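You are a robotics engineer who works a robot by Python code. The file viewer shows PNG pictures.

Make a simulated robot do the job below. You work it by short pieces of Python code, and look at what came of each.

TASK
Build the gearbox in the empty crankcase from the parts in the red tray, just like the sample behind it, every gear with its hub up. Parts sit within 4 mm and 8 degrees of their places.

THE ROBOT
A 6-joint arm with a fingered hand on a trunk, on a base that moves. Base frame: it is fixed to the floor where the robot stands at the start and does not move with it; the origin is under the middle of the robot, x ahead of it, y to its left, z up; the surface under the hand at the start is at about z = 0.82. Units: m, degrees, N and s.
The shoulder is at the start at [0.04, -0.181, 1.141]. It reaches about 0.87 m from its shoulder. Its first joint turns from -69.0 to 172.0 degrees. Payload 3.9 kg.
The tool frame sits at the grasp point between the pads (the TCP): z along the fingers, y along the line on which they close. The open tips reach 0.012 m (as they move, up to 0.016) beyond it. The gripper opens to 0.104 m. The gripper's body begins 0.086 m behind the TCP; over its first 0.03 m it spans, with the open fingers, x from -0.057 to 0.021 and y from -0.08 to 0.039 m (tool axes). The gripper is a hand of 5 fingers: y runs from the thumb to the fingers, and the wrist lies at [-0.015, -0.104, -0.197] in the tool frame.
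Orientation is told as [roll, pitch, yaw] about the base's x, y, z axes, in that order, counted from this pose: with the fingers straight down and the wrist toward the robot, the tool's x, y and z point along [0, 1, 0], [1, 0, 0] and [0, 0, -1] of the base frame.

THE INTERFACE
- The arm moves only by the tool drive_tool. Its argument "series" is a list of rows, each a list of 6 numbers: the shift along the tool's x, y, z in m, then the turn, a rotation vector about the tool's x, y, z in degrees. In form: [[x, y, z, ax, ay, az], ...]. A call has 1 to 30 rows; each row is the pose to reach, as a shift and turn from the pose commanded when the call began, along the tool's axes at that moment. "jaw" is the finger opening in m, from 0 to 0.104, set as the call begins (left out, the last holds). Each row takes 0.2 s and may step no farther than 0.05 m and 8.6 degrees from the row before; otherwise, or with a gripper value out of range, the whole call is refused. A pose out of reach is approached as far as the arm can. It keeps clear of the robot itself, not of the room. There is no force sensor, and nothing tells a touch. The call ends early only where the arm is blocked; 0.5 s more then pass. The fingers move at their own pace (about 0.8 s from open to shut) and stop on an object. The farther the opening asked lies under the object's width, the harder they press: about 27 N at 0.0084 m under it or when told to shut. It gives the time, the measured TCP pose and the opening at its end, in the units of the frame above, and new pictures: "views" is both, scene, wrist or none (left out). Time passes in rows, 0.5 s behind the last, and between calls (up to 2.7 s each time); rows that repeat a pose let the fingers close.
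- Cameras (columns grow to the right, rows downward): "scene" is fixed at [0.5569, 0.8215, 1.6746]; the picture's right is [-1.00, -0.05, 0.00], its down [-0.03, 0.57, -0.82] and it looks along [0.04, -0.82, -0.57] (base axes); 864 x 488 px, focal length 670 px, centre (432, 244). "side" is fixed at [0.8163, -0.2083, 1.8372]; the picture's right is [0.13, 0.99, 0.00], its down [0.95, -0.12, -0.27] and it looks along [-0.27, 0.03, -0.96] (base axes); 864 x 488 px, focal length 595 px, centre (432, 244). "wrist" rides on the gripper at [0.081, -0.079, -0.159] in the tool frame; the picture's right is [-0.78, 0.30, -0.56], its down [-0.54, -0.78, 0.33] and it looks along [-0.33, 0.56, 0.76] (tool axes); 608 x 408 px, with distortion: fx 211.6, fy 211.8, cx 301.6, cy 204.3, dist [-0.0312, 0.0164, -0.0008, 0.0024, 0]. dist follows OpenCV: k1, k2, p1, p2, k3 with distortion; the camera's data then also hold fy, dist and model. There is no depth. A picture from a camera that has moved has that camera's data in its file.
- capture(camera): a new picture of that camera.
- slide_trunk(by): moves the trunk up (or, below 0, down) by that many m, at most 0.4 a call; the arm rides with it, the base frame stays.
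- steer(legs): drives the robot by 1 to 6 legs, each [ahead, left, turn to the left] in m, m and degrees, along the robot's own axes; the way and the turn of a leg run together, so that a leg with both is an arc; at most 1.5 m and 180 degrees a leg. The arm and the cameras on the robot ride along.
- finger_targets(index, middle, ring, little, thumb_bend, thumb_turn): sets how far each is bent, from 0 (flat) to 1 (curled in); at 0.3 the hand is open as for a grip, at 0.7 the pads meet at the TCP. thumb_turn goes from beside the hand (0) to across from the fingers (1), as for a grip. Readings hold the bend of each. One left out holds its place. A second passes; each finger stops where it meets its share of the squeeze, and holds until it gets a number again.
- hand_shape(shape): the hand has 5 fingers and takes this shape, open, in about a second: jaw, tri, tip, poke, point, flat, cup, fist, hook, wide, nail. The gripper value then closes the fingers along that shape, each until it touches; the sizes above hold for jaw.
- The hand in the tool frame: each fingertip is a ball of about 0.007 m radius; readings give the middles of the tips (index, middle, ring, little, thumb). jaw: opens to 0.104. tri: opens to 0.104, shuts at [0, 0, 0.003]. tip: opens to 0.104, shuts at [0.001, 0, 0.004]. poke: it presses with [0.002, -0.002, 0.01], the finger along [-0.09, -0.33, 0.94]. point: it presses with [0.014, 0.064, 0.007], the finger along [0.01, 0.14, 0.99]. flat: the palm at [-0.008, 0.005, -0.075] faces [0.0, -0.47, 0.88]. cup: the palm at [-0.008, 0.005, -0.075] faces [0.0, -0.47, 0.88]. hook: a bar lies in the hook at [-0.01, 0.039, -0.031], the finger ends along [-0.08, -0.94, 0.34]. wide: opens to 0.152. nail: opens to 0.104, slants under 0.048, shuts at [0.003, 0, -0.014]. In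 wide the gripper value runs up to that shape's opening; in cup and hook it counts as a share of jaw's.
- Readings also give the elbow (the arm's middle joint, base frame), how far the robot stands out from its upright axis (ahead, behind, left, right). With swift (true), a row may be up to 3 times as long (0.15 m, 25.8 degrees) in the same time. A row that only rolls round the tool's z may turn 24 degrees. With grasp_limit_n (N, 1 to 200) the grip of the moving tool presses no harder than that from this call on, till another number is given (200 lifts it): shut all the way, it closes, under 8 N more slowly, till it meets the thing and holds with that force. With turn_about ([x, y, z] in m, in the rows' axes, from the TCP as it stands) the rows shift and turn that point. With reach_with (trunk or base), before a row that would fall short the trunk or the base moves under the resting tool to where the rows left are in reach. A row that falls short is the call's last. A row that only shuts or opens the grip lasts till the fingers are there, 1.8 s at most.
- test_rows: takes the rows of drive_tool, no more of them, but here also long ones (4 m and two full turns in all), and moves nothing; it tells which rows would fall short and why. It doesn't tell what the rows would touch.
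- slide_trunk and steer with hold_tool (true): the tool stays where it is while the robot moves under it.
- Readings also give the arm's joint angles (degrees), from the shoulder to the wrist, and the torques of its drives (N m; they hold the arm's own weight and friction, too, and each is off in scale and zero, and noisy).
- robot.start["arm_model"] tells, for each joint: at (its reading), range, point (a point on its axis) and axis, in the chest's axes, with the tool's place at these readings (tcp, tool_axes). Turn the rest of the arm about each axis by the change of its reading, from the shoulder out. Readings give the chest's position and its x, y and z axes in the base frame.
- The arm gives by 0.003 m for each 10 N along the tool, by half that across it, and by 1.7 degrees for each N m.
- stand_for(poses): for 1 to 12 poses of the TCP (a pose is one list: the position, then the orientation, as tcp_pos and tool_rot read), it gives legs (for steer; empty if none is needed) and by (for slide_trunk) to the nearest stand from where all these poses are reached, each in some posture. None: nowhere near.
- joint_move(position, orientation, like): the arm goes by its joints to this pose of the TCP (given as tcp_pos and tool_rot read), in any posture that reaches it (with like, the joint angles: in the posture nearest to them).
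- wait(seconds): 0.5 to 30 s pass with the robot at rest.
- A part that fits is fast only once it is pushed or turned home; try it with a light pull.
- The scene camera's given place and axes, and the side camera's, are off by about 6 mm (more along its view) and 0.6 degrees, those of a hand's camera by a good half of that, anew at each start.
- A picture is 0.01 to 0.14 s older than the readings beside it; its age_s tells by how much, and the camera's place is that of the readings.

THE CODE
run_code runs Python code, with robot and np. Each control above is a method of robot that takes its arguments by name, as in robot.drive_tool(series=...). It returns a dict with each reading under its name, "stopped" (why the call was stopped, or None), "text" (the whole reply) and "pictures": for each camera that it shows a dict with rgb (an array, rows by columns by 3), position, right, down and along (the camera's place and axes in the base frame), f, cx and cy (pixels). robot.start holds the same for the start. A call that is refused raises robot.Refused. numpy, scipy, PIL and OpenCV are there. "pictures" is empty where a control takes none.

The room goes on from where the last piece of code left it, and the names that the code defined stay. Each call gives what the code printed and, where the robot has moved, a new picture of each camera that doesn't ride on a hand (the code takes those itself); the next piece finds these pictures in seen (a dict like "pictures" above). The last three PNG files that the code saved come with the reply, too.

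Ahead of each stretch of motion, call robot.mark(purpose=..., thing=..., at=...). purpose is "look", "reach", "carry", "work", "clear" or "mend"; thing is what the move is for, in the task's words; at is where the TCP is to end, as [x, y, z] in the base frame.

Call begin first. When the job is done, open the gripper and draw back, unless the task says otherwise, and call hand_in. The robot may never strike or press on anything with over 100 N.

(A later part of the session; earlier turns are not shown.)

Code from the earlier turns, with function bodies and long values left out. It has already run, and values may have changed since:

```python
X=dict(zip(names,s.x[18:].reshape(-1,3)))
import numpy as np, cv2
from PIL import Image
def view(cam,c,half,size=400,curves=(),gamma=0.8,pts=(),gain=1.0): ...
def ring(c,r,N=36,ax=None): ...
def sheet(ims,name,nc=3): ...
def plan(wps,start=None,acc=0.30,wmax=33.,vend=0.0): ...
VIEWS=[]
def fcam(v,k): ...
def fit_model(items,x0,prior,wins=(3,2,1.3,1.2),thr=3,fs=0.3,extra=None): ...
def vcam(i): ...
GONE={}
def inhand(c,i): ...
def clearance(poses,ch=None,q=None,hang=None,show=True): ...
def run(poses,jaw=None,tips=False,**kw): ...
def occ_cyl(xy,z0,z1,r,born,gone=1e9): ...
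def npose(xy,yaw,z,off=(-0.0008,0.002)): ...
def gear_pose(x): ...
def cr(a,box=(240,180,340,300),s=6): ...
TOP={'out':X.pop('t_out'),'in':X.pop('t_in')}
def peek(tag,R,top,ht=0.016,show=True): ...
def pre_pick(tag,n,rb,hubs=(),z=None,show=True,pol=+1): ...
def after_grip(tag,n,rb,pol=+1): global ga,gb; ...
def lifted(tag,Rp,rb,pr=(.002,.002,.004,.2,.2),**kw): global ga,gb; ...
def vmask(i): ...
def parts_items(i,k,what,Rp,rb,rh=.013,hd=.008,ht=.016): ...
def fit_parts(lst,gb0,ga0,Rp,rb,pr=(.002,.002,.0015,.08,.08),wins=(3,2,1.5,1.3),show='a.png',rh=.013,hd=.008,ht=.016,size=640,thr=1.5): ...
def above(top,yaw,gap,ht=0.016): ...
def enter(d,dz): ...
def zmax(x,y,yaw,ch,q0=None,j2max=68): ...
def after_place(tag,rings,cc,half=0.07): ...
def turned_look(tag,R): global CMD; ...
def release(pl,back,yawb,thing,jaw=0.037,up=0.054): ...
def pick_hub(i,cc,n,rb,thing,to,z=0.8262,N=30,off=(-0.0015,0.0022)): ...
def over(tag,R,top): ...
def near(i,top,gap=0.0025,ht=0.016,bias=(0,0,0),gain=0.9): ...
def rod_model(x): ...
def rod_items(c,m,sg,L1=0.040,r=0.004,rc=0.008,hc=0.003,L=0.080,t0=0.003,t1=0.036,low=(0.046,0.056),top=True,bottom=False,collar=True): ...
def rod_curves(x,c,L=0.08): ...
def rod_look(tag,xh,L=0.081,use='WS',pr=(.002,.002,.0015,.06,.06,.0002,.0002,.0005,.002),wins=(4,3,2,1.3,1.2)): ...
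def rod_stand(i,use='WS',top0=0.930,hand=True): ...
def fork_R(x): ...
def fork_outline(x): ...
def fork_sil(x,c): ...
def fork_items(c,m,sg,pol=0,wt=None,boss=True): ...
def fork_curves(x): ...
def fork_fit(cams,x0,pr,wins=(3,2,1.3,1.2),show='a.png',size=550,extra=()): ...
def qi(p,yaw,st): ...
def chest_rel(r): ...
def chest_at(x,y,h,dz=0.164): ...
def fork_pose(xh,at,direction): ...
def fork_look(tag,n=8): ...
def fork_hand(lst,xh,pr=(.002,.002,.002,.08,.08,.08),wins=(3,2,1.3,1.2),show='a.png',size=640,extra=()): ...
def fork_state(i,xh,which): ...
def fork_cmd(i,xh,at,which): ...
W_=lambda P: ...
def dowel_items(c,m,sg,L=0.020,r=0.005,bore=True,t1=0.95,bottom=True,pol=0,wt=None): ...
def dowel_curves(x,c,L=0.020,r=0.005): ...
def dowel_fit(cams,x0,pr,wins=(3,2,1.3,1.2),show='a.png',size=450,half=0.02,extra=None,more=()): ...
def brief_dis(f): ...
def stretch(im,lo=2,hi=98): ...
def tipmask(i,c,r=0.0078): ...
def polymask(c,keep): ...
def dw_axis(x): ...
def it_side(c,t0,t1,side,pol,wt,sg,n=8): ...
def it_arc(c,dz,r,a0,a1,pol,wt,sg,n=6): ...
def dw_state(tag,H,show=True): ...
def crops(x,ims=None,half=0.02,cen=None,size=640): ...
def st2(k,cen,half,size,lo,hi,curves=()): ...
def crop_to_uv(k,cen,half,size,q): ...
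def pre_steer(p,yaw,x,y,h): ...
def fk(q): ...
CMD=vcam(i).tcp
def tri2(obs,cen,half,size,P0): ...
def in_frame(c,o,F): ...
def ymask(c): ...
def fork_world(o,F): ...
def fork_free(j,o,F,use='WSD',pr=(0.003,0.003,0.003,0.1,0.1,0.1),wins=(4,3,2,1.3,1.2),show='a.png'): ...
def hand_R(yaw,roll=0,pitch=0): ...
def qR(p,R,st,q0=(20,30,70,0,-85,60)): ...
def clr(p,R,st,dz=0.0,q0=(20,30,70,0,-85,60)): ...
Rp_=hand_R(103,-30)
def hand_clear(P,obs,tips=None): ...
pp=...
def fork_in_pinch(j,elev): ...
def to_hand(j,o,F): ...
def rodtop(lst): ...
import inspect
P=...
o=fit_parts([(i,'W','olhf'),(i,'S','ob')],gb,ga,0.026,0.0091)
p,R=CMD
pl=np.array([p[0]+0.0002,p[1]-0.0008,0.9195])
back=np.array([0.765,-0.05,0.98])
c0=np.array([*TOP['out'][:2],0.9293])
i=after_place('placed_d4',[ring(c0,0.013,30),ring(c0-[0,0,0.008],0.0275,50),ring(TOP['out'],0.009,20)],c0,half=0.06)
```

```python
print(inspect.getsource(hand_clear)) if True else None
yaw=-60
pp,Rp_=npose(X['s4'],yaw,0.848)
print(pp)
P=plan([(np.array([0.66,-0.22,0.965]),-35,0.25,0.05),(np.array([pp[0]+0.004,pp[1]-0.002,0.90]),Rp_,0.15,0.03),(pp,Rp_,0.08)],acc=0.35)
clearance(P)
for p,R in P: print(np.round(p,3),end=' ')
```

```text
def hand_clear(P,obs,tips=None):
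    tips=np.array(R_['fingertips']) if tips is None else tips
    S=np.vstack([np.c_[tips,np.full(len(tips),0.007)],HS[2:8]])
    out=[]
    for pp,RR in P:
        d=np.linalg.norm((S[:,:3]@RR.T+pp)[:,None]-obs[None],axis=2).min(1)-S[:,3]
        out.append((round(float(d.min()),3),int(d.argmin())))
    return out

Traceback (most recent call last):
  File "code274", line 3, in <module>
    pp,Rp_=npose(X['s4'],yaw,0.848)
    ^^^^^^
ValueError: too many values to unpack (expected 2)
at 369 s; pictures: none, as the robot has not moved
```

```python
yaw=-60
pp=npose(X['s4'],yaw,0.848)
print(pp)
P=plan([(np.array([0.66,-0.22,0.965]),-35,0.25,0.05),(np.array([pp[0]+0.004,pp[1]-0.002,0.90]),yaw,0.15,0.03),(pp,yaw,0.08)],acc=0.35)
clearance(P)
for p,R in P: print(np.round(p,3),end=' ')
def cylpts(xy,z0,z1,r):
    return np.array([[xy[0]+r*np.cos(a),xy[1]+r*np.sin(a),z] for a in np.linspace(0,2*np.pi,16,endpoint=False) for z in np.arange(z0,z1+1e-6,(z1-z0)/10)]+[[xy[0],xy[1],z1]])
obsT=np.vstack([cylpts((0.574,-0.206),0.84,0.898,0.017),cylpts((0.634,-0.2075),0.84,0.883,0.006)])
print(hand_clear(P+[(np.array([pp[0],pp[1],0.826]),P[-1][1])],obsT))
```

```text
[ 0.5559 -0.3012  0.848 ]
rows 14 err 0.0077 qmin [-37.  24.  76.  -2. -94.  37.] qmax [ 34.  71. 116.  27. -81. 132.] qend [-26.  51. 107.  12. -91. 116.] near {'table': (0.038, 13, 3)}
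[ 0.76  -0.058  0.979] [ 0.749 -0.077  0.978] [ 0.73  -0.107  0.975] [ 0.706 -0.145  0.972] [ 0.683 -0.183  0.968] [ 0.658 -0.216  0.96 ] [ 0.635 -0.241  0.948] [ 0.614 -0.258  0.935] [ 0.594 -0.275  0.922] [ 0.574 -0.291  0.908] [ 0.562 -0.3    0.89 ] [ 0.558 -0.302  0.872] [ 0.557 -0.301  0.856] [ 0.556 -0.301  0.848] [(0.199, 5), (0.18, 5), (0.152, 5), (0.124, 5), (0.102, 4), (0.085, 4), (0.065, 4), (0.051, 4), (0.044, 4), (0.048, 4), (0.052, 4), (0.049, 8), (0.04, 8), (0.036, 8), (0.033, 8)]
at 369 s; pictures: none, as the robot has not moved
```

```python
brief_dis(clearance)
for k in range(1,len(P)+1):
    clearance(P[:k])
```

```text
## clearance (poses, ch=None, q=None, hang=None, show=True)
ch pop_jump_if_not_none chest_of + NULL R_ C1 jump_forward ch =>ch, q; pop_jump_if_not_none qof + NULL R_ C1 jump_forward q =>q; bmap:0 =>best; blist:0 =>Q; blist:0 =>E; enumerate + NULL poses C1 get_iter extended_arg for_iter unpack_sequence =>j; unpack_sequence =>p, R; ik + NULL p, R ch, q C4 unpack_sequence =>q, e; =>P, Q; .append q C1 ; E .append e C1 ; spheres + NULL p, R q, ch C4 =>S; hang to_bool pop_jump_if_false np .vstack S np .r_ p, R 0 0 hang 0 [] blist:3 @ + hang 1 [] btuple:2 [] blist:2 C1 =>S; BOX .items C0 get_iter extended_arg for_iter unpack_sequence =>n; unpack_sequence =>lo; =>hi; np .linalg .norm np .maximum 0 np .maximum np .array lo C1 S None None bslice:2 None 3 bslice:2 btuple:2 [] - S None None bslice:2 None 3 bslice:2 btuple:2 [] np .array hi C1 - C2 C2 1 ('axis',) C2 S None None bslice:2 3 btuple:2 [] - =>d; n 'table' compare_opbool(==) pop_jump_if_false 1 d None 3 =>; hang to_bool pop_jump_if_false 1 jump_forward d -1 [] d -1 =>; d .min C0 best .get n (9,) C2 0 [] compare_opbool(<) pop_jump_if_true jump_backward round + NULL float + NULL d .min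 C0 C1 3 C2 j int + NULL d .argmin C0 C1 btuple:3 best, n =>; extended_arg jump_backward end_for ; extended_arg jump_backward end_for ; np .array Q C1 =>Q; show to_bool pop_jump_if_false print + NULL 'rows' len + NULL poses C1 'err' round + NULL max + NULL E C1 4 C2 'qmin' np .round Q .min 0 C1 C1 'qmax' np .round Q .max 0 C1 C1 'qend' np .round Q -1 [] C1 'near' best .items C0 get_iter k v swap bmap:0 swap get_iter for_iter unpack_sequence =>k; =>v; v 0 [] 0.04 compare_opbool(<) pop_jump_if_true jump_backward k v map_add jump_backward end_for ; swap =>v; =>k; C12 ; Q -1 [] return_value swap ; swap =>v; =>k; reraise
rows 1 err 0.0 qmin [ 34.  24.  76.  -2. -81.  37.] qmax [ 34.  24.  76.  -2. -81.  37.] qend [ 34.  24.  76.  -2. -81.  37.] near {}
rows 2 err 0.0 qmin [ 30.  24.  76.  -2. -84.  37.] qmax [ 34.  26.  81.  -1. -81.  41.] qend [ 30.  26.  81.  -1. -84.  41.] near {}
rows 3 err 0.0 qmin [ 24.  24.  76.  -2. -87.  37.] qmax [ 34.  30.  87.   0. -81.  48.] qend [ 24.  30.  87.   0. -87.  48.] near {}
rows 4 err 0.0 qmin [ 17.  24.  76.  -2. -91.  37.] qmax [ 34.  35.  94.   3. -81.  57.] qend [ 17.  35.  94.   3. -91.  57.] near {}
rows 5 err 0.0 qmin [  8.  24.  76.  -2. -93.  37.] qmax [ 34.  42. 101.   8. -81.  68.] qend [  8.  42. 101.   8. -93.  68.] near {}
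rows 6 err 0.0 qmin [ -2.  24.  76.  -2. -94.  37.] qmax [ 34.  50. 106.  14. -81.  82.] qend [ -2.  50. 106.  14. -94.  82.] near {}
rows 7 err 0.0 qmin [-11.  24.  76.  -2. -94.  37.] qmax [ 34.  57. 110.  18. -81.  95.] qend [-11.  57. 110.  18. -94.  95.] near {}
rows 8 err 0.0 qmin [-19.  24.  76.  -2. -94.  37.] qmax [ 34.  62. 113.  22. -81. 107.] qend [-19.  62. 113.  22. -92. 107.] near {}
rows 9 err 0.0 qmin [-29.  24.  76.  -2. -94.  37.] qmax [ 34.  71. 115.  27. -81. 121.] qend [-29.  71. 115.  27. -89. 121.] near {}
rows 10 err 0.0077 qmin [-32.  24.  76.  -2. -94.  37.] qmax [ 34.  71. 116.  27. -81. 126.] qend [-32.  69. 116.  27. -91. 126.] near {}
rows 11 err 0.0077 qmin [-37.  24.  76.  -2. -94.  37.] qmax [ 34.  71. 116.  27. -81. 132.] qend [-37.  71. 115.  27. -87. 132.] near {}
rows 12 err 0.0077 qmin [-37.  24.  76.  -2. -94.  37.] qmax [ 34.  71. 116.  27. -81. 132.] qend [-30.  59. 112.  19. -91. 123.] near {}
rows 13 err 0.0077 qmin [-37.  24.  76.  -2. -94.  37.] qmax [ 34.  71. 116.  27. -81. 132.] qend [-27.  53. 109.  14. -92. 118.] near {}
rows 14 err 0.0077 qmin [-37.  24.  76.  -2. -94.  37.] qmax [ 34.  71. 116.  27. -81. 132.] qend [-26.  51. 107.  12. -91. 116.] near {'table': (0.038, 13, 3)}
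at 369 s; pictures: none, as the robot has not moved
```

```python
for yaw in (-60,-66):
    pp=npose(X['s4'],yaw,0.848)
    P=plan([(np.array([0.70,-0.215,0.955]),-30,0.25,0.05),(np.array([0.615,-0.295,0.885]),yaw+6,0.18,0.03),(np.array([pp[0]+0.012,pp[1]-0.001,0.862]),yaw,0.12,0.012),(pp,yaw,0.08)],acc=0.35)
    clearance(P)
    print(hand_clear(P+[(np.array([pp[0],pp[1],0.826]),P[-1][1])],obsT))
    for p,R in P: print(np.round(p,3),end=' ')
    print()
```

```text
rows 13 err 0.0 qmin [-26.  24.  76.  -1. -92.  37.] qmax [ 34.  55. 108.  16. -81. 117.] qend [-26.  51. 107.  12. -91. 116.] near {'table': (0.038, 12, 3)}
[(0.199, 5), (0.181, 5), (0.155, 5), (0.124, 4), (0.095, 4), (0.073, 4), (0.055, 4), (0.048, 4), (0.046, 4), (0.041, 8), (0.037, 8), (0.036, 8), (0.036, 8), (0.033, 8)]
[ 0.762 -0.058  0.979] [ 0.754 -0.078  0.976] [ 0.741 -0.111  0.971] [ 0.724 -0.154  0.964] [ 0.706 -0.195  0.956] [ 0.686 -0.226  0.942] [ 0.664 -0.249  0.925] [ 0.642 -0.27   0.907] [ 0.619 -0.288  0.89 ] [ 0.597 -0.298  0.876] [ 0.576 -0.301  0.866] [ 0.561 -0.302  0.854] [ 0.556 -0.301  0.848] 
rows 14 err 0.0 qmin [-22.  24.  76.  -1. -96.  37.] qmax [ 34.  52. 106.  15. -81. 118.] qend [-22.  48. 106.  12. -96. 118.] near {'table': (0.038, 13, 3)}
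[(0.2, 5), (0.182, 5), (0.157, 5), (0.126, 4), (0.099, 4), (0.078, 4), (0.062, 4), (0.05, 4), (0.048, 4), (0.045, 4), (0.039, 8), (0.035, 8), (0.033, 8), (0.033, 8), (0.029, 8)]
[ 0.762 -0.058  0.979] [ 0.754 -0.077  0.976] [ 0.742 -0.108  0.971] [ 0.726 -0.15   0.965] [ 0.709 -0.19   0.957] [ 0.691 -0.219  0.946] [ 0.673 -0.24   0.933] [ 0.655 -0.257  0.918] [ 0.637 -0.274  0.903] [ 0.617 -0.29   0.888] [ 0.595 -0.298  0.876] [ 0.575 -0.301  0.865] [ 0.561 -0.301  0.854] [ 0.556 -0.301  0.848]
at 369 s; pictures: none, as the robot has not moved
```

```python
yaw=-60
pp=npose(X['s4'],yaw,0.848)
P=plan([(np.array([0.70,-0.215,0.955]),-30,0.25,0.05),(np.array([0.615,-0.295,0.887]),yaw+6,0.18,0.03),(np.array([pp[0]+0.012,pp[1]-0.001,0.864]),yaw,0.12,0.012),(pp,yaw,0.08)],acc=0.35)
robot.mark(purpose='reach',thing='fourth silver gear',at=[0.556,-0.301,0.826])
run(P,tips=True)
i,cc=pre_pick('pre_s4','s4',0.0076,hubs=[(0.013,0),(0.0295,0.008)])
```

```text
t 372.5 tcp [0.5582, -0.3014, 0.8497] [0.2, 0.1, -60.0] w 0.0369 stop None q [-25.1, 50.5, 108.0, 11.8, -92.2, 116.2] base [0.0179, -0.0306, 38.4] chest z 1.3081
bend [0.66, 0.93, 0.95, 0.96, 0.45, 1.0] tips [[0.0024, 0.0258, -0.0129], [-0.0097, -0.0028, -0.048], [-0.0241, -0.0069, -0.0548], [-0.0359, -0.0075, -0.0615], [0.0015, -0.0252, -0.0159]]
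  off cmd mm [ 2.3 -0.2  1.7] deg [ 0.19 -0.12 -0.  ]
  view 144 pre_s4 settled [ 0.5582 -0.3014  0.8471] [  0.3    0.2  -60.19] off cmd mm [ 2.3 -0.2 -0.9]
  pnp 144 mm [-0.27  1.02  0.67] deg [0.09 0.11 0.03] sd [0.09 0.16 0.26] {'s4': (23, 0.12), 'gold': (32, 0.29), 'ringA': (32, 0.29), 'ringB': (31, 0.28), 'bL': (22, 0.88)}
  real [ 0.5579 -0.3003  0.8478] -cmd [ 2.   0.8 -0.2] part [ 0.5575 -0.2996  0.8387] vs X mm [ 0.24 -0.11  0.  ] r 0.0078 [(40, 0.05)] in hand [-0.8 -0.1 -9.1]
at 372 s; pictures: scene, side, a.png
```

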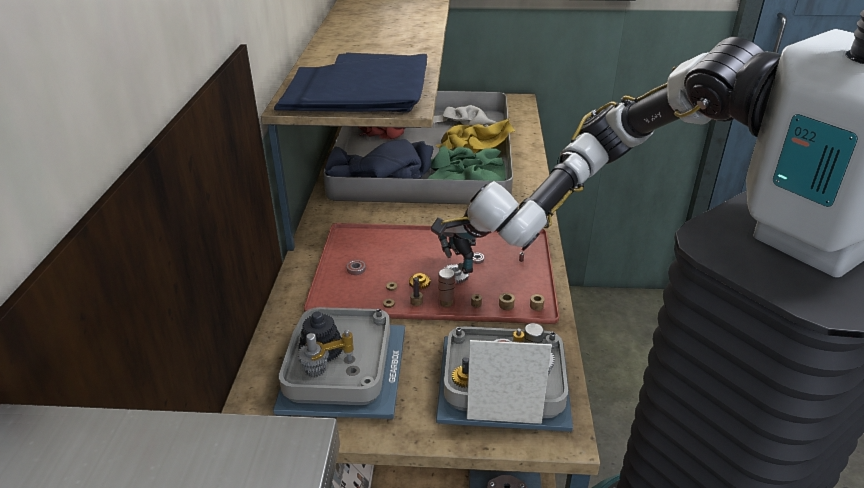

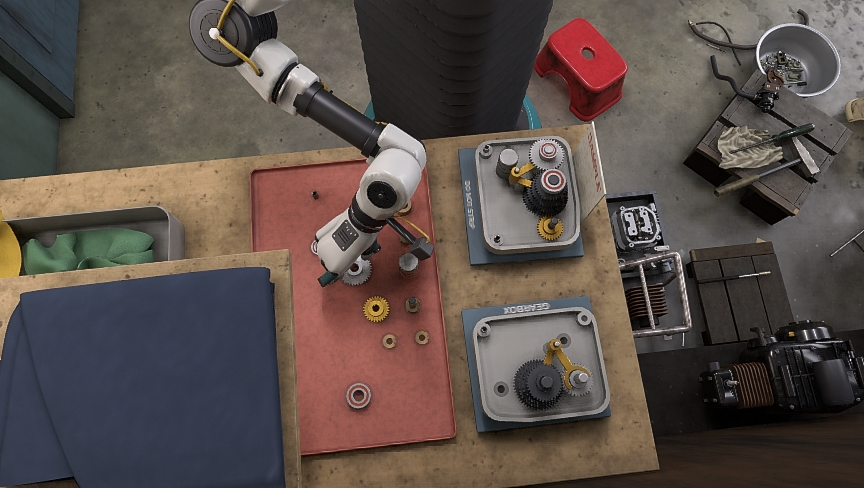

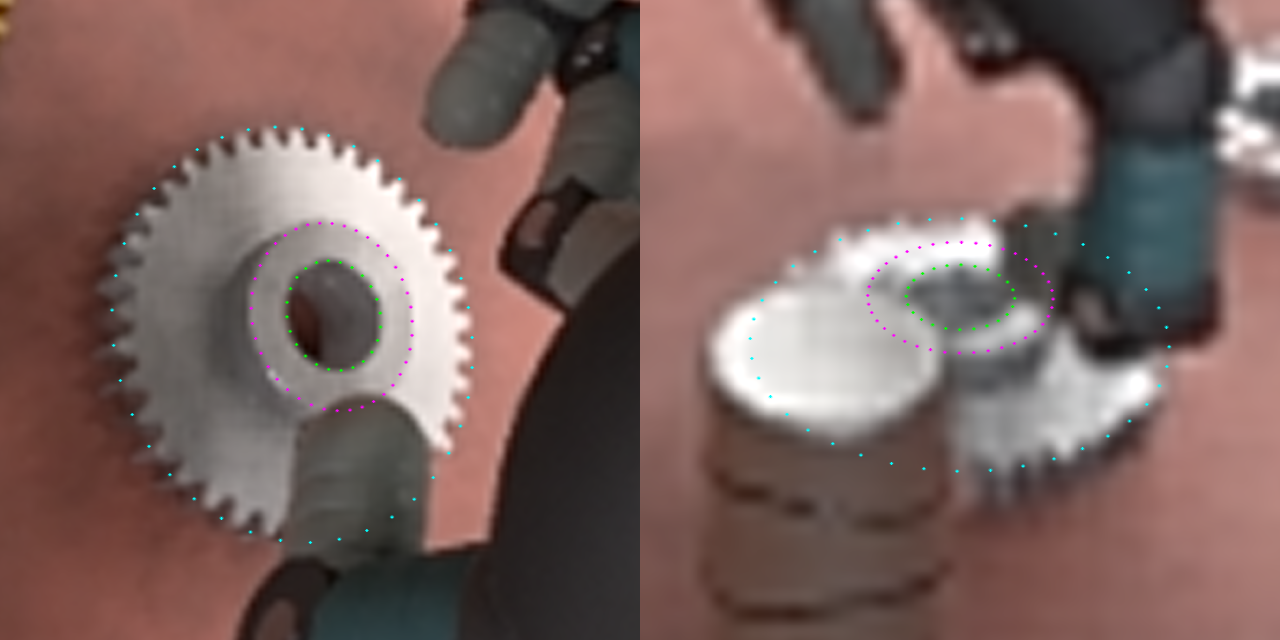

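```python
i=pick_hub(i,cc,'s4',0.0076,'fourth silver gear',[0.7911,0.0282,0.92])
GONE['s4']=i-1
o=fit_parts([(i,'W','bof'),(i,'S','bo')],np.array([-0.0015,0.0022,0.0115]),np.array([0,0.03,1.0]),0.028,0.0076); print(o)
```

```text
t 373.7 tcp [0.5546, -0.3022, 0.8272] [0.2, 0.1, -60.0] w 0.0369 stop None q [-23.5, 45.8, 104.3, 7.5, -90.0, 113.3] base [0.0179, -0.0306, 38.4] chest z 1.3081
  off cmd mm [0.3 0.6 0.8] deg [ 0.19 -0.12 -0.  ]
t 375.6 tcp [0.5547, -0.302, 0.8275] [0.3, 0.1, -60.0] w 0.0185 stop None q [-23.5, 45.8, 104.3, 7.6, -90.0, 113.4] base [0.0179, -0.0306, 38.4] chest z 1.3081
bend [0.72, 0.99, 1.0, 1.0, 0.5, 1.0] tips [[0.0029, 0.0158, -0.0138], [-0.0082, -0.0026, -0.0565], [-0.0239, -0.0075, -0.0628], [-0.0362, -0.0067, -0.069], [0.0017, -0.019, -0.014]]
  view 145 grip_s4 settled [ 0.5558 -0.303   0.8264] [  0.28   0.21 -60.16] off cmd mm [ 1.5 -0.2 -0. ]
  real [ 0.5551 -0.3021  0.8266] -cmd [0.8 0.7 0.1] moved [ 0.7 -0.1  0. ] [(27, 0.33)] in hand [-0.8  3.7 12.1] tips z [0.8403 0.8407] radial [0.0167 0.0183] torq [3.62, 9.89, -0.67, 3.52, -1.02, -0.14, -0.03]
t 377.1 tcp [0.5535, -0.3026, 0.8499] [0.2, 0.1, -60.2] w 0.0176 stop None q [-26.2, 51.1, 108.7, 12.1, -92.0, 117.2] base [0.0179, -0.0306, 38.4] chest z 1.3081
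bend [0.72, 1.0, 1.0, 1.0, 0.5, 1.0] tips [[0.0029, 0.0158, -0.0138], [-0.0096, -0.0021, -0.0592], [-0.025, -0.0054, -0.066], [-0.0376, -0.0054, -0.0715], [0.004, -0.0197, -0.0137]]
  off cmd mm [-0.8  0.2  1.5] deg [ 0.19 -0.12 -0.2 ]
  view 146 lift_s4 settled [ 0.5548 -0.3028  0.8474] [  0.17   0.25 -60.16] off cmd mm [ 0.6  0.  -1. ]
  real [ 0.5546 -0.3021  0.8471] torq [4.72, 11.19, -0.71, 4.43, -1.63, -0.4, 0.02]
  in hand mm [ 0.14  3.87 11.72] tilt [ 0.57 10.5 ] dR [0.15 0.16 0.39] sd [0.4  0.39 0.69] [1.24 1.53] [(5, 0.81), (15, 0.69), (2, 1.45), (17, 0.32), (11, 0.74), (18, 0.62), (14, 0.52)]
(array([0.0001, 0.0039, 0.0117]), array([0.0099, 0.1803, 0.9836]))
at 377 s; pictures: scene, side, b.png, a.png
```

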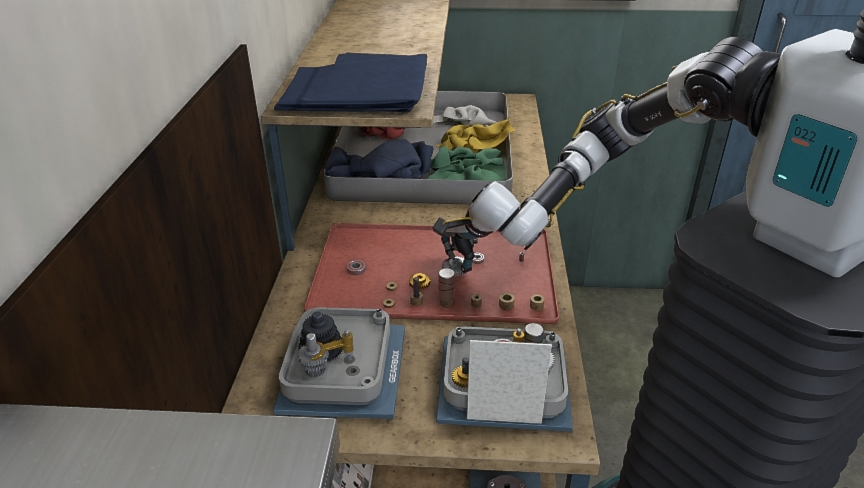

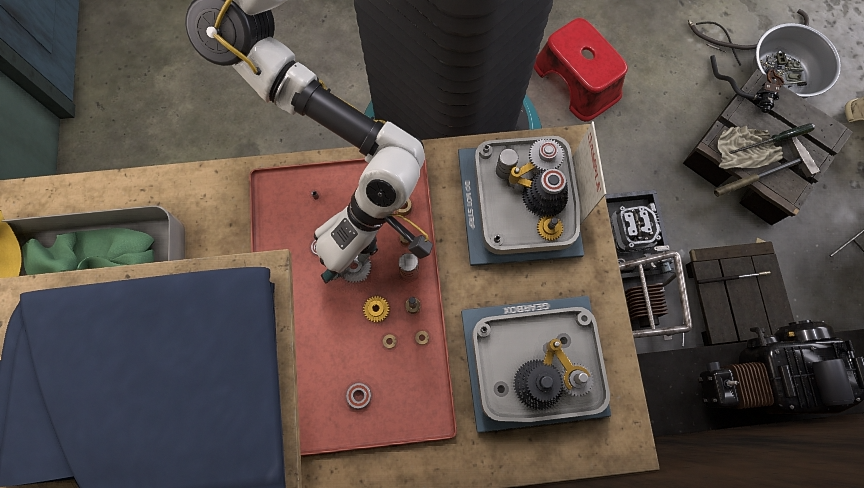

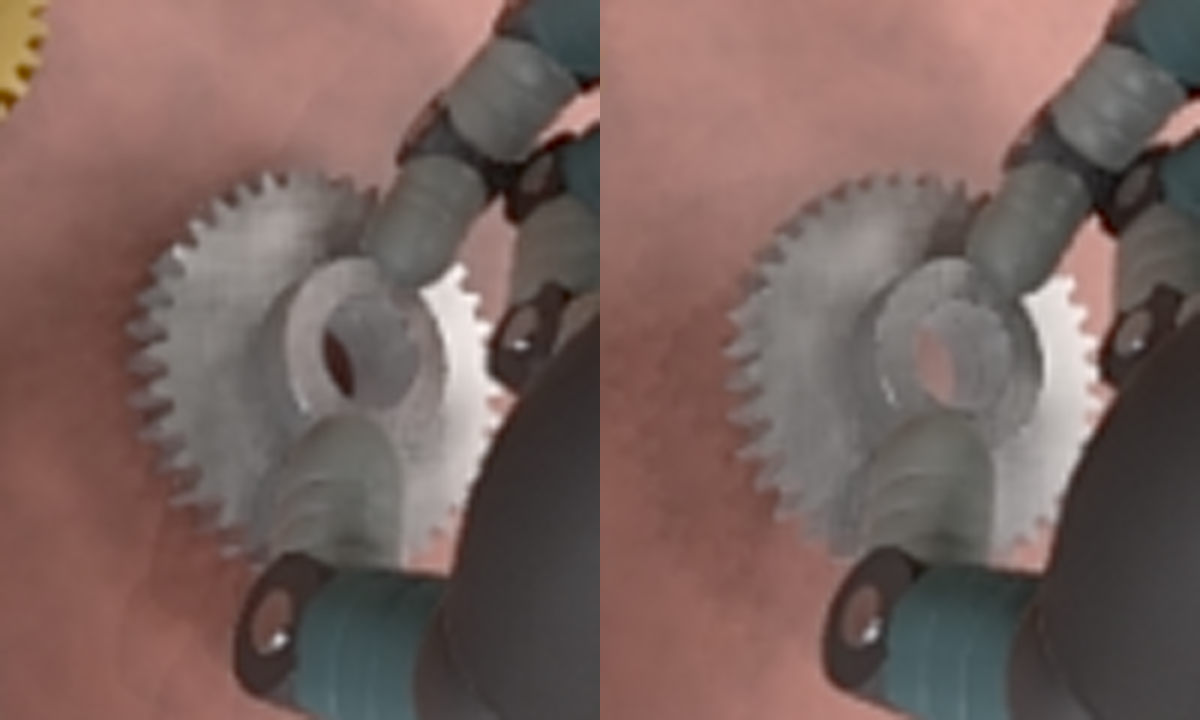

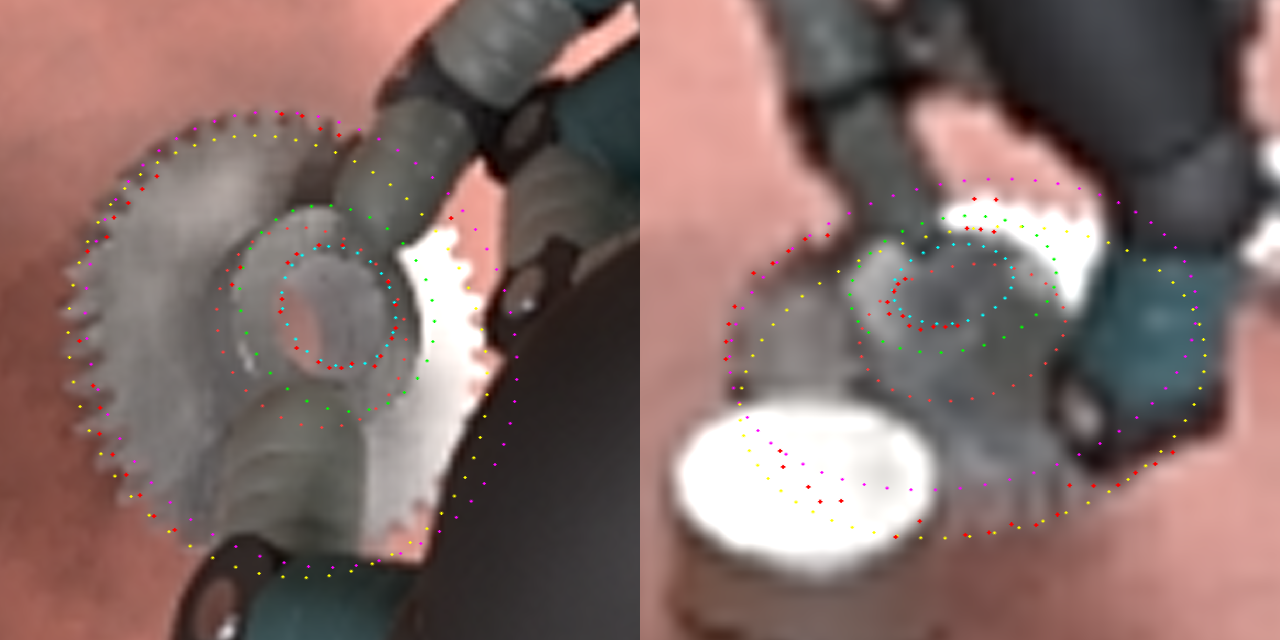

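```python
brief_dis(fit_parts)
o=fit_parts([(i,'W','o')],np.array([-0.0015,0.003,0.0115]),np.array([-0.02,0.03,1.0]),0.028,0.0076,wins=(2,1.5,1.3)); print(o)
```

```text
## fit_parts (lst, gb0, ga0, Rp, rb, pr=(0.002, 0.002, 0.0015, 0.08, 0.08), wins=(3, 2, 1.5, 1.3), show='a.png', rh=0.013, hd=0.008, ht=0.016, size=640, thr=1.5)
blist:0 =>it; blist:0 =>own; lst get_iter for_iter unpack_sequence =>i; =>k; =>what; len + NULL it C1 =>n0; it parts_items + NULL i k what Rp, rb rh, hd ht C8 += =>it, own; .append range + NULL n0 len + NULL it C1 C2 C1 ; jump_backward end_for ; fit_model + NULL it blist:0 gb0 list_extend ga0 0 [] ga0 2 [] / list_append ga0 1 [] ga0 2 [] / list_append 0 list_append 0 list_append 0 list_append list + NULL pr C1 blist:0 (0.0008, 0.00015, 0.0008) list_extend + wins, thr ('wins', 'thr') C5 unpack_sequence =>x; =>sd; =>st; =>E; gear_pose + NULL x C1 unpack_sequence =>c; =>a; print + NULL '  in hand mm' np .round c 1000 * 2 C2 'tilt' np .round np .degrees x 3 5 binary_slice C1 2 C2 'dR' np .round x 5 None binary_slice 1000 * 2 C2 'sd' np .round sd None 3 binary_slice 1000 * 2 C2 np .round np .degrees sd 3 5 binary_slice C1 2 C2 st C10 ; show to_bool pop_jump_if_false sheet + NULL own get_iter o q swap blist:0 swap get_iter for_iter =>o; view + NULL it o -1 [] [] 0 [] c 0.006 a * - max + NULL Rp, rh C2 1.25 * 0.005 + size ring + NULL c rh 30 a C4 ring + NULL c hd a * - Rp 0.0015 + 60 a C4 ring + NULL c rb 24 a C4 ring + NULL c ht a * - Rp 0.0015 + 60 a C4 ring + NULL c hd a * - rh 30 a C4 blist:5 1.3 np .vstack o get_iter q swap blist:0 swap get_iter for_iter =>q; E q [] list_append jump_backward end_for ; swap =>q; C1 ('gain', 'pts') C7 list_append jump_backward end_for ; swap =>q; =>o; show min + NULL 3 len + NULL own C1 C2 C3 ; c a btuple:2 return_value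 swap ; swap =>q; reraise swap ; swap =>q; =>o; reraise
  in hand mm [-1.72  1.91 11.59] tilt [-2.1  0.4] dR [-0.24  0.    0.  ] sd [0.84 0.95 1.37] [3.1  2.74] [(6, 0.52), (14, 0.47)]
(array([-0.0017,  0.0019,  0.0116]), array([-0.0366,  0.0069,  0.9993]))
at 377 s; pictures: a.png
```

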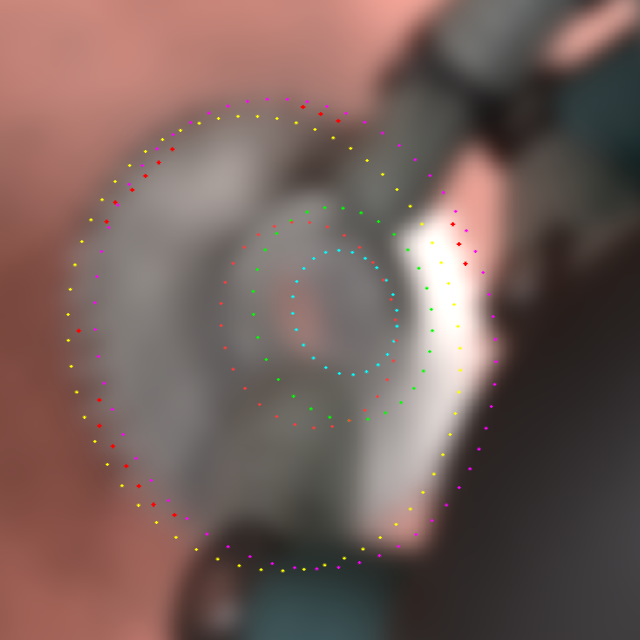

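```python
import cv2
def crop_up(rgb,x0,y0,w,h,s,gain=1.0,gamma=1.0):
    a=np.clip(np.asarray(rgb,float)[y0:y0+h,x0:x0+w]*gain,0,255)
    a=255*(a/255)**gamma
    return cv2.resize(a.astype(np.float32),None,fx=s,fy=s,interpolation=cv2.INTER_CUBIC).clip(0,255).astype(np.uint8)
v=VIEWS[i]
print(type(v['W']), v['W'].keys() if isinstance(v['W'],dict) else v['W'].shape)
brief_dis(cr); brief_dis(parts_items); brief_dis(fit_model)
```

```text
<class 'dict'> dict_keys(['position', 'right', 'down', 'along', 'f', 'cx', 'cy', 'fy', 'dist', 'model', 'age_s', 'rgb', 'fl', 'sd'])
## cr (a, box=(240, 180, 340, 300), s=6)
np .clip a 'fl' [] 0 255 C3 box 1 [] box 3 [] bslice:2 box 0 [] box 2 [] bslice:2 btuple:2 [] =>im; 255 im 255 / 0.6 ** * =>im; cv2 .resize im .astype np .float32 C1 None s, s cv2 .INTER_CUBIC ('fx', 'fy', 'interpolation') C5 return_value
## parts_items (i, k, what, Rp, rb, rh=0.013, hd=0.008, ht=0.016)
make_cell make_cell make_cell make_cell make_cell make_cell make_cell VIEWS i [] =>v, k; 'W' compare_opbool(==) pop_jump_if_false vcam + NULL i C1 jump_forward fcam + NULL v, k C2 =>c; fingermask + NULL i, c 0.9 C3 =>m; inhand + NULL c, i C2 =>c, k; 'W' compare_opbool(==) pop_jump_if_false blur + NULL c 1.7 C2 jump_forward blur + NULL c 0.7 C2 =>cb, k; 'W' compare_opbool(==) pop_jump_if_false 1 jump_forward 1.2 =>sg; blist:0 =>it; <code object <lambda> at 0x7f7574584fa0, file "cod make_function =>G; k 'W' compare_opbool(==) pop_jump_if_false 5 jump_forward 7 =>j; 'o' what contains_op pop_jump_if_false it .append cb, m G Rp hd j btuple:4 <code object <lambda> at 0x7f75747d58a0, file "cod make_function set_function_attribute 0 None 0.8 sg * btuple:6 C1 ; it .append cb, m G Rp ht j btuple:4 <code object <lambda> at 0x7f75747d59b0, file "cod make_function set_function_attribute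 0 None 0.8 sg * btuple:6 C1 ; 'h' what contains_op pop_jump_if_false it .append c, m G rh btuple:2 <code object <lambda> at 0x7f75747d5790, file "cod make_function set_function_attribute 0 None 0.4 sg * btuple:6 C1 ; 'H' what contains_op pop_jump_if_false it .append c, m G rh btuple:2 <code object <lambda> at 0x7f75747d5ac0, file "cod make_function set_function_attribute 0 None 0.6 sg * btuple:6 C1 ; 'f' what contains_op pop_jump_if_false it .append c, m G hd rh btuple:3 <code object <lambda> at 0x7f75747d5bd0, file "cod make_function set_function_attribute 0 None 0.5 sg * btuple:6 C1 ; 's' what contains_op pop_jump_if_false it .append c, m G hd rh btuple:3 <code object <lambda> at 0x7f7574736e50, file "cod make_function set_function_attribute 0 None 0.4 sg * btuple:6 C1 ; 'l' what contains_op pop_jump_if_false it .append c, m G rb btuple:2 <code object <lambda> at 0x7f75747d5ce0, file "cod make_function set_function_attribute 0 None 0.3 sg * btuple:6 C1 ; it .append c, m G ht rb btuple:3 <code object <lambda> at 0x7f75744105d0, file "cod make_function set_function_attribute 0 None 0.3 sg * btuple:6 C1 ; 'b' what contains_op pop_jump_if_false it .append c, m G rb btuple:2 <code object <lambda> at 0x7f7574410c90, file "cod make_function set_function_attribute 1 None 0.35 sg * btuple:6 C1 ; 'B' what contains_op pop_jump_if_false it .append c, m G rb btuple:2 <code object <lambda> at 0x7f7574410db0, file "cod make_function set_function_attribute 0 None 0.4 sg * btuple:6 C1 ; it return_value
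## fit_model (items, x0, prior, wins=(3, 2, 1.3, 1.2), thr=3, fs=0.3, extra=None)
make_cell make_cell make_cell make_cell make_cell make_cell make_cell np .array x0 float C2 =>x0; x0 .copy C0 =>x; np .array prior float C2 =>prior; wins get_iter extended_arg for_iter =>w; blist:0 =>D; items get_iter extended_arg for_iter unpack_sequence =>cam, m; =>fun, pol; =>wt, sg; fun x, cam C2 unpack_sequence =>P; =>T; =>O; cam .proj P C1 =>uv; cam .proj P 0.0001 T * + C1 uv - =>tg; unit + NULL np .stack tg None None bslice:2 1 btuple:2 [] tg None None bslice:2 0 btuple:2 [] unary_negative blist:2 -1 C2 C1 =>n; n np .sign cam .proj P 0.0001 O * + C1 uv - n * .sum 1 C1 1e-12 + C1 None None bslice:2 None btuple:2 [] *= =>n; find_edges + NULL cam uv n pol, w thr, wt C7 unpack_sequence =>e; =>ok; =>st; m pop_jump_if_none np .clip e .astype int C1 0 m .shape 1 [] 1 - m .shape 0 [] 1 - blist:2 C3 =>i; ok m i None None bslice:2 1 btuple:2 [] i None None bslice:2 0 btuple:2 [] btuple:2 [] 0 compare_op== &= =>ok; D .append e n ok btuple:3 C1 ; extended_arg jump_backward end_for ; D items btuple:2 <code object per at 0x7f757597fbb0, file "<string> make_function set_function_attribute =>per; extra fs items per prior x0 btuple:6 <code object f at 0x55acce159000, file "<string>", make_function set_function_attribute =>f; least_squares + NULL f x np .minimum prior 0.01 C2 ('x_scale',) C3 =>s; s .x =>x; extended_arg jump_backward end_for ; np .sqrt np .diag np .linalg .inv s .jac .T s .jac @ C1 C1 C1 =>sd; x sd per x C1 get_iter r swap blist:0 swap get_iter for_iter =>r; len + NULL r C1 len + NULL r C1 to_bool pop_jump_if_false round + NULL float + NULL np .sqrt np .mean r 2 ** C1 C1 C1 2 C2 jump_forward None btuple:2 list_append jump_backward end_for ; swap =>r; D get_iter e n ok swap blist:0 swap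 get_iter for_iter unpack_sequence =>e; =>n; =>ok; e ok [] list_append jump_backward end_for ; swap =>ok; =>n; =>e; btuple:4 return_value swap ; swap =>r; reraise swap ; swap =>ok; =>n; =>e; reraise
at 377 s; pictures: none, as the robot has not moved
```

```python
def gridcrop(rgb,x0,y0,w,h,s,gain=1.0,gamma=1.0,step=10):
    im=crop_up(rgb,x0,y0,w,h,s,gain,gamma).copy()
    for x in range((x0//step+1)*step,x0+w,step):
        X_=int((x-x0+0.5)*s); cv2.line(im,(X_,0),(X_,8),(255,255,0),1); cv2.putText(im,str(x),(X_-12,20),cv2.FONT_HERSHEY_SIMPLEX,0.38,(255,255,0),1)
    for y in range((y0//step+1)*step,y0+h,step):
        Y_=int((y-y0+0.5)*s); cv2.line(im,(0,Y_),(8,Y_),(255,255,0),1); cv2.putText(im,str(y),(10,Y_+4),cv2.FONT_HERSHEY_SIMPLEX,0.38,(255,255,0),1)
    return im
im=gridcrop(v['W']['fl'],255,200,75,80,12,gain=1.3)
Image.fromarray(im).save('a.png')
```

```text
at 377 s; pictures: a.png
```

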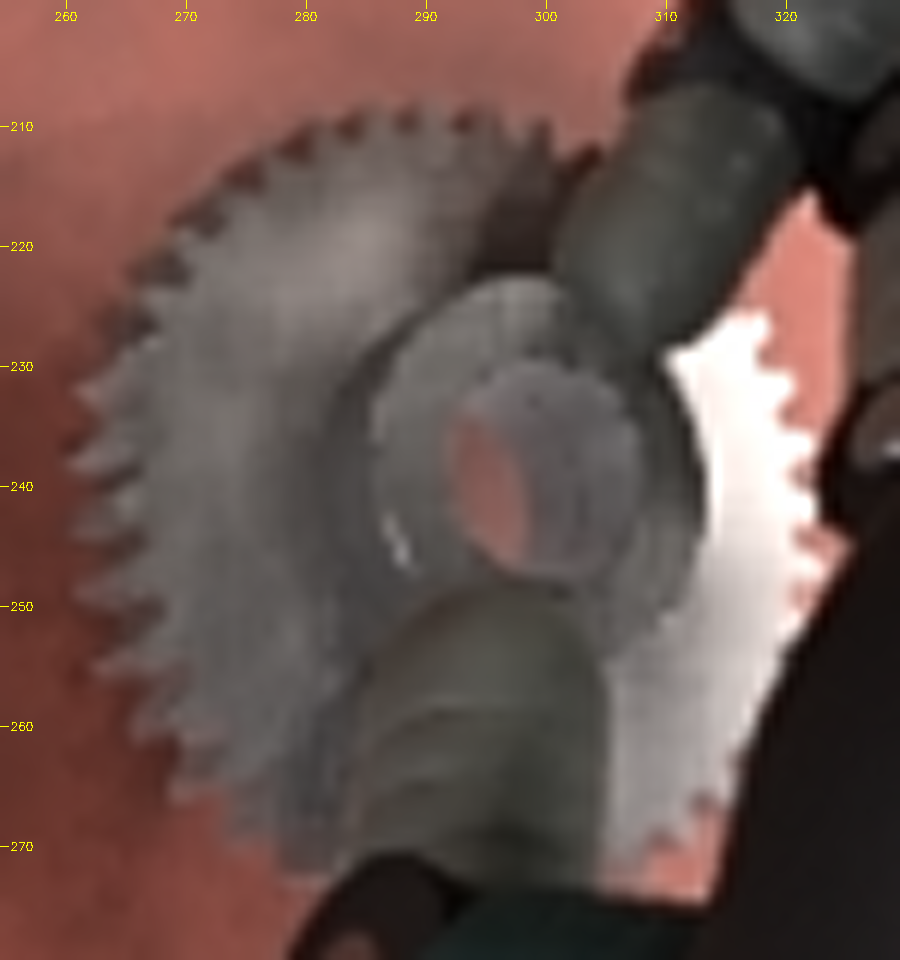

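```python
from scipy.optimize import least_squares
def manual_fit(sets,c0,a0,pr=(0.002,0.002,0.0012,0.15,0.15)):
    # sets: list of (cam, pts(px), R, depth)
    def pose(x):
        a=np.array([x[3],x[4],1.]); return x[:3],a/np.linalg.norm(a)
    x0=np.r_[c0,a0[0]/a0[2],a0[1]/a0[2]]
    def per(x):
        c,a=pose(x); out=[]
        for cam,pts,R,d,sg in sets:
            uv=cam.proj(ring(c-d*a,R,720,a)); 
            D=np.linalg.norm(np.asarray(pts)[:,None]-uv[None],axis=2); k=D.argmin(1)
            t=uv[(k+1)%720]-uv[(k-1)%720]; t/=np.linalg.norm(t,axis=1)[:,None]; e=np.asarray(pts)-uv[k]
            out.append((e[:,0]*t[:,1]-e[:,1]*t[:,0])/sg)
        return out
    s=least_squares(lambda x: np.r_[np.concatenate(per(x)),(x-x0)/np.array(pr)],x0,x_scale=np.array(pr),diff_step=None)
    sd=np.sqrt(np.diag(np.linalg.inv(s.jac.T@s.jac))); c,a=pose(s.x)
    print('c mm',np.round(c*1000,2),'tilt',np.round(np.degrees(s.x[3:]),2),'sd',np.round(sd[:3]*1000,2),np.round(np.degrees(sd[3:]),2),[np.round(np.sqrt(np.mean(r**2)),2) for r in per(s.x)],[np.round(np.mean(r),2) for r in per(s.x)])
    return c,a
def px(L,x0,y0,s): return np.array(L,float)/s+np.array([x0,y0])-0.5
cw=inhand(vcam(i),i)
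Q=lambda L: px(L,255,200,12)
sets=[(cw,Q([(372,420),(400,350),(450,300),(520,275),(660,365),(695,430),(708,500),(695,580),(660,625),(385,510)]),0.013,0,0.4),
(cw,Q([(530,360),(600,385),(640,450),(630,520),(575,575),(510,575),(460,520),(447,460),(470,390)]),0.0076,0,0.4),
(cw,Q([(480,410),(515,455),(532,520),(530,560)]),0.0076,0.016,0.4),
(cw,Q([(768,318),(793,378),(812,440),(818,510),(808,578),(725,780),(690,825),(640,858),(545,120),(490,110)]),0.0293,0.008,0.6),
(cw,Q([(78,385),(68,460),(68,525),(75,595),(95,668),(132,735),(170,798)]),0.0293,0.016,0.6)]
c,a=manual_fit(sets,np.array([-0.0015,0.003,0.0115]),np.array([0,0.1,1]))
def gear_rings(c,a,Rt,rb): return [ring(c,0.013,30,a),ring(c-0.008*a,Rt,60,a),ring(c,rb,24,a),ring(c-0.016*a,Rt,60,a),ring(c-0.016*a,rb,24,a)]
sheet([view(k,c-0.006*a,0.04,640,gear_rings(c,a,0.0293,0.0076),gain=1.3) for k in (cw,inhand(fcam(v,'S'),i))],'a.png',2)
```

```text
c mm [-0.58  4.26  9.83] tilt [-4.53  2.12] sd [0.29 0.27 0.56] [0.68 0.59] [np.float64(1.46), np.float64(0.59), np.float64(1.46), np.float64(1.48), np.float64(0.59)] [np.float64(-1.0), np.float64(-0.34), np.float64(-1.13), np.float64(1.29), np.float64(0.08)]
at 377 s; pictures: a.png
```

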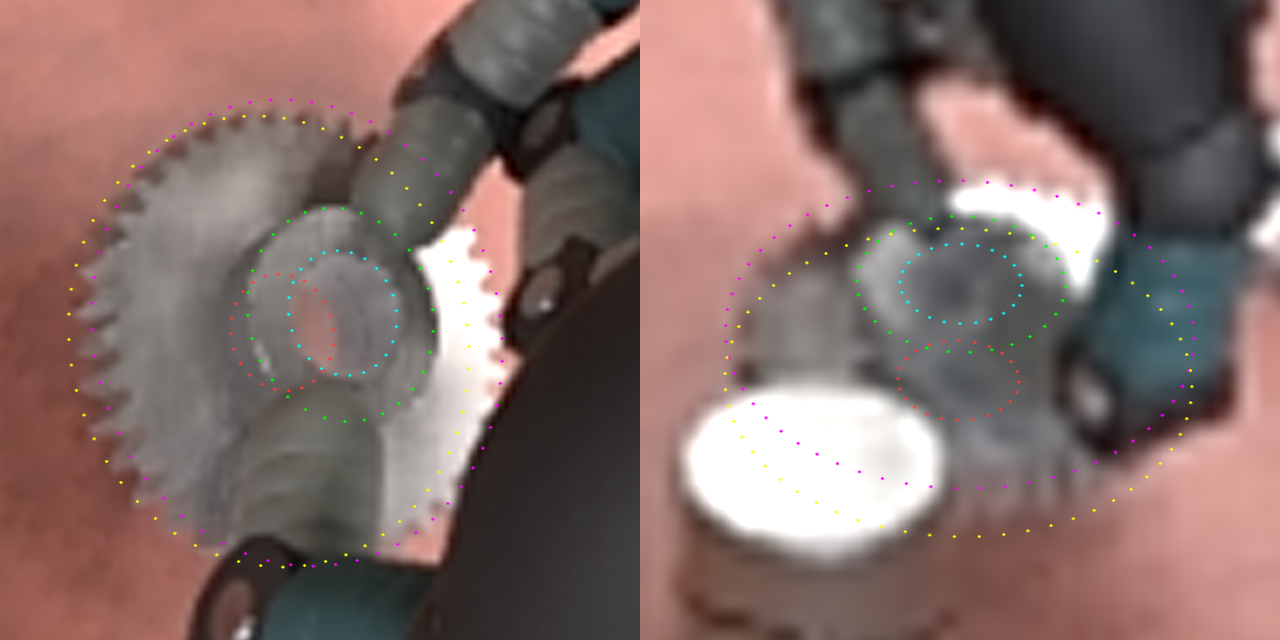

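```python
for Rt in (0.0284,0.0287,0.029):
    s2_=[s if s[2]<0.02 else (s[0],s[1],Rt,s[3],s[4]) for s in sets]
    c,a=manual_fit(s2_,np.array([-0.0015,0.003,0.0118]),np.array([0,0.1,1]))
s2_=[s if s[2]<0.02 else (s[0],s[1],0.0287,s[3],s[4]) for s in sets]
gb,ga=manual_fit(s2_,np.array([-0.0015,0.003,0.0118]),np.array([0,0.1,1]))
pa,Ra=above(TOP['in'],22,0.009); print(pa)
p0=CMD[0]
P=plan([(np.array([0.60,-0.305,0.875]),-56,0.12,0.025),(np.array([0.69,-0.24,0.945]),-32,0.17,0.05),(np.array([0.775,-0.03,0.985]),14,0.17,0.03),(pa,Ra,0.05)],acc=0.2)
clearance(P)
for p,R in P: print(np.round(p,3),end=' ')
print(hand_clear(P,obsT))
```

```text
c mm [-1.94  5.48 12.29] tilt [-4.78  2.29] sd [0.29 0.26 0.55] [0.68 0.59] [np.float64(1.11), np.float64(0.47), np.float64(1.33), np.float64(0.91), np.float64(0.77)] [np.float64(-0.37), np.float64(0.07), np.float64(-1.01), np.float64(0.62), np.float64(-0.52)]
c mm [-1.49  5.08 11.49] tilt [-4.7   2.23] sd [0.29 0.26 0.55] [0.68 0.59] [np.float64(1.2), np.float64(0.47), np.float64(1.37), np.float64(1.09), np.float64(0.65)] [np.float64(-0.58), np.float64(-0.06), np.float64(-1.05), np.float64(0.85), np.float64(-0.31)]
c mm [-1.05  4.69 10.69] tilt [-4.61  2.16] sd [0.29 0.26 0.55] [0.68 0.59] [np.float64(1.32), np.float64(0.51), np.float64(1.42), np.float64(1.29), np.float64(0.59)] [np.float64(-0.79), np.float64(-0.2), np.float64(-1.09), np.float64(1.08), np.float64(-0.1)]
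c mm [-1.49  5.08 11.49] tilt [-4.7   2.23] sd [0.29 0.26 0.55] [0.68 0.59] [np.float64(1.2), np.float64(0.47), np.float64(1.37), np.float64(1.09), np.float64(0.65)] [np.float64(-0.58), np.float64(-0.06), np.float64(-1.05), np.float64(0.85), np.float64(-0.31)]
[0.7933 0.0241 0.9547]
rows 21 err 0.0 qmin [-25.  20.  48.   9. -91.   4.] qmax [ 51.  55. 107.  16. -68. 116.] qend [ 51.  20.  48.  13. -68.   4.] near {}
[ 0.559 -0.303  0.851] [ 0.57  -0.304  0.858] [ 0.588 -0.304  0.868] [ 0.61  -0.297  0.883] [ 0.633 -0.281  0.9  ] [ 0.655 -0.265  0.918] [ 0.676 -0.246  0.934] [ 0.694 -0.223  0.946] [ 0.708 -0.196  0.953] [ 0.719 -0.167  0.959] [ 0.731 -0.138  0.964] [ 0.743 -0.109  0.97 ] [ 0.755 -0.08   0.975] [ 0.766 -0.052  0.981] [ 0.775 -0.03   0.98 ] [ 0.78  -0.014  0.975] [ 0.784 -0.004  0.971] [0.786 0.004 0.966] [0.789 0.012 0.962] [0.792 0.02  0.957] [0.793 0.024 0.955] [(0.038, 8), (0.037, 8), (0.04, 8), (0.048, 8), (0.054, 4), (0.054, 4), (0.065, 4), (0.079, 4), (0.094, 4), (0.112, 4), (0.134, 4), (0.158, 4), (0.184, 4), (0.21, 4), (0.229, 4), (0.241, 8), (0.246, 8), (0.25, 8), (0.255, 8), (0.259, 8), (0.262, 8)]
at 377 s; pictures: none, as the robot has not moved
```

```python
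run(P,tips=True)
i=over('over_s4',0.0295,TOP['in'])
o=fit_parts([(i,'W','bhfo'),(i,'S','bho')],gb,ga,0.028,0.0076); print(o)
```

```text
t 382.3 tcp [0.7938, 0.0244, 0.9567] [2.4, 4.5, 22.3] w 0.0172 stop None q [49.7, 20.1, 51.2, 13.2, -69.1, 4.3] base [0.0179, -0.0306, 38.4] chest z 1.3073
bend [0.72, 1.0, 1.0, 1.0, 0.5, 1.0] tips [[0.0021, 0.0157, -0.0131], [-0.0096, -0.0021, -0.0592], [-0.0252, -0.004, -0.0658], [-0.0376, -0.0054, -0.0715], [0.0023, -0.0196, -0.014]]
  off cmd mm [0.5 0.3 2. ] deg [ 0.23 -0.11  0.2 ]
  view 147 over_s4 settled [0.7934 0.0261 0.9549] [ 2.4   4.54 22.31] off cmd mm [0.  2.  0.1]
  real [0.7935 0.0248 0.9545] -cmd mm [ 0.1  0.6 -0.2] bottom-top mm [0.15 0.65 8.81] axis [-0.1 -0.2] torq [21.54, 5.61, -0.51, 8.17, -0.96, 0.84, 0.08]
  in hand mm [-1.65  4.57 11.66] tilt [-2.48  5.63] dR [ 0.27 -0.2   0.02] sd [0.13 0.15 0.24] [0.97 0.9 ] [(9, 0.47), (21, 0.52), (5, 0.37), (7, 0.18), (29, 0.39), (13, 0.42), (26, 0.44), (7, 0.52), (32, 0.32)]
(array([-0.0016,  0.0046,  0.0117]), array([-0.0431,  0.0976,  0.9943]))
at 382 s; pictures: scene, side, b.png, a.png
```

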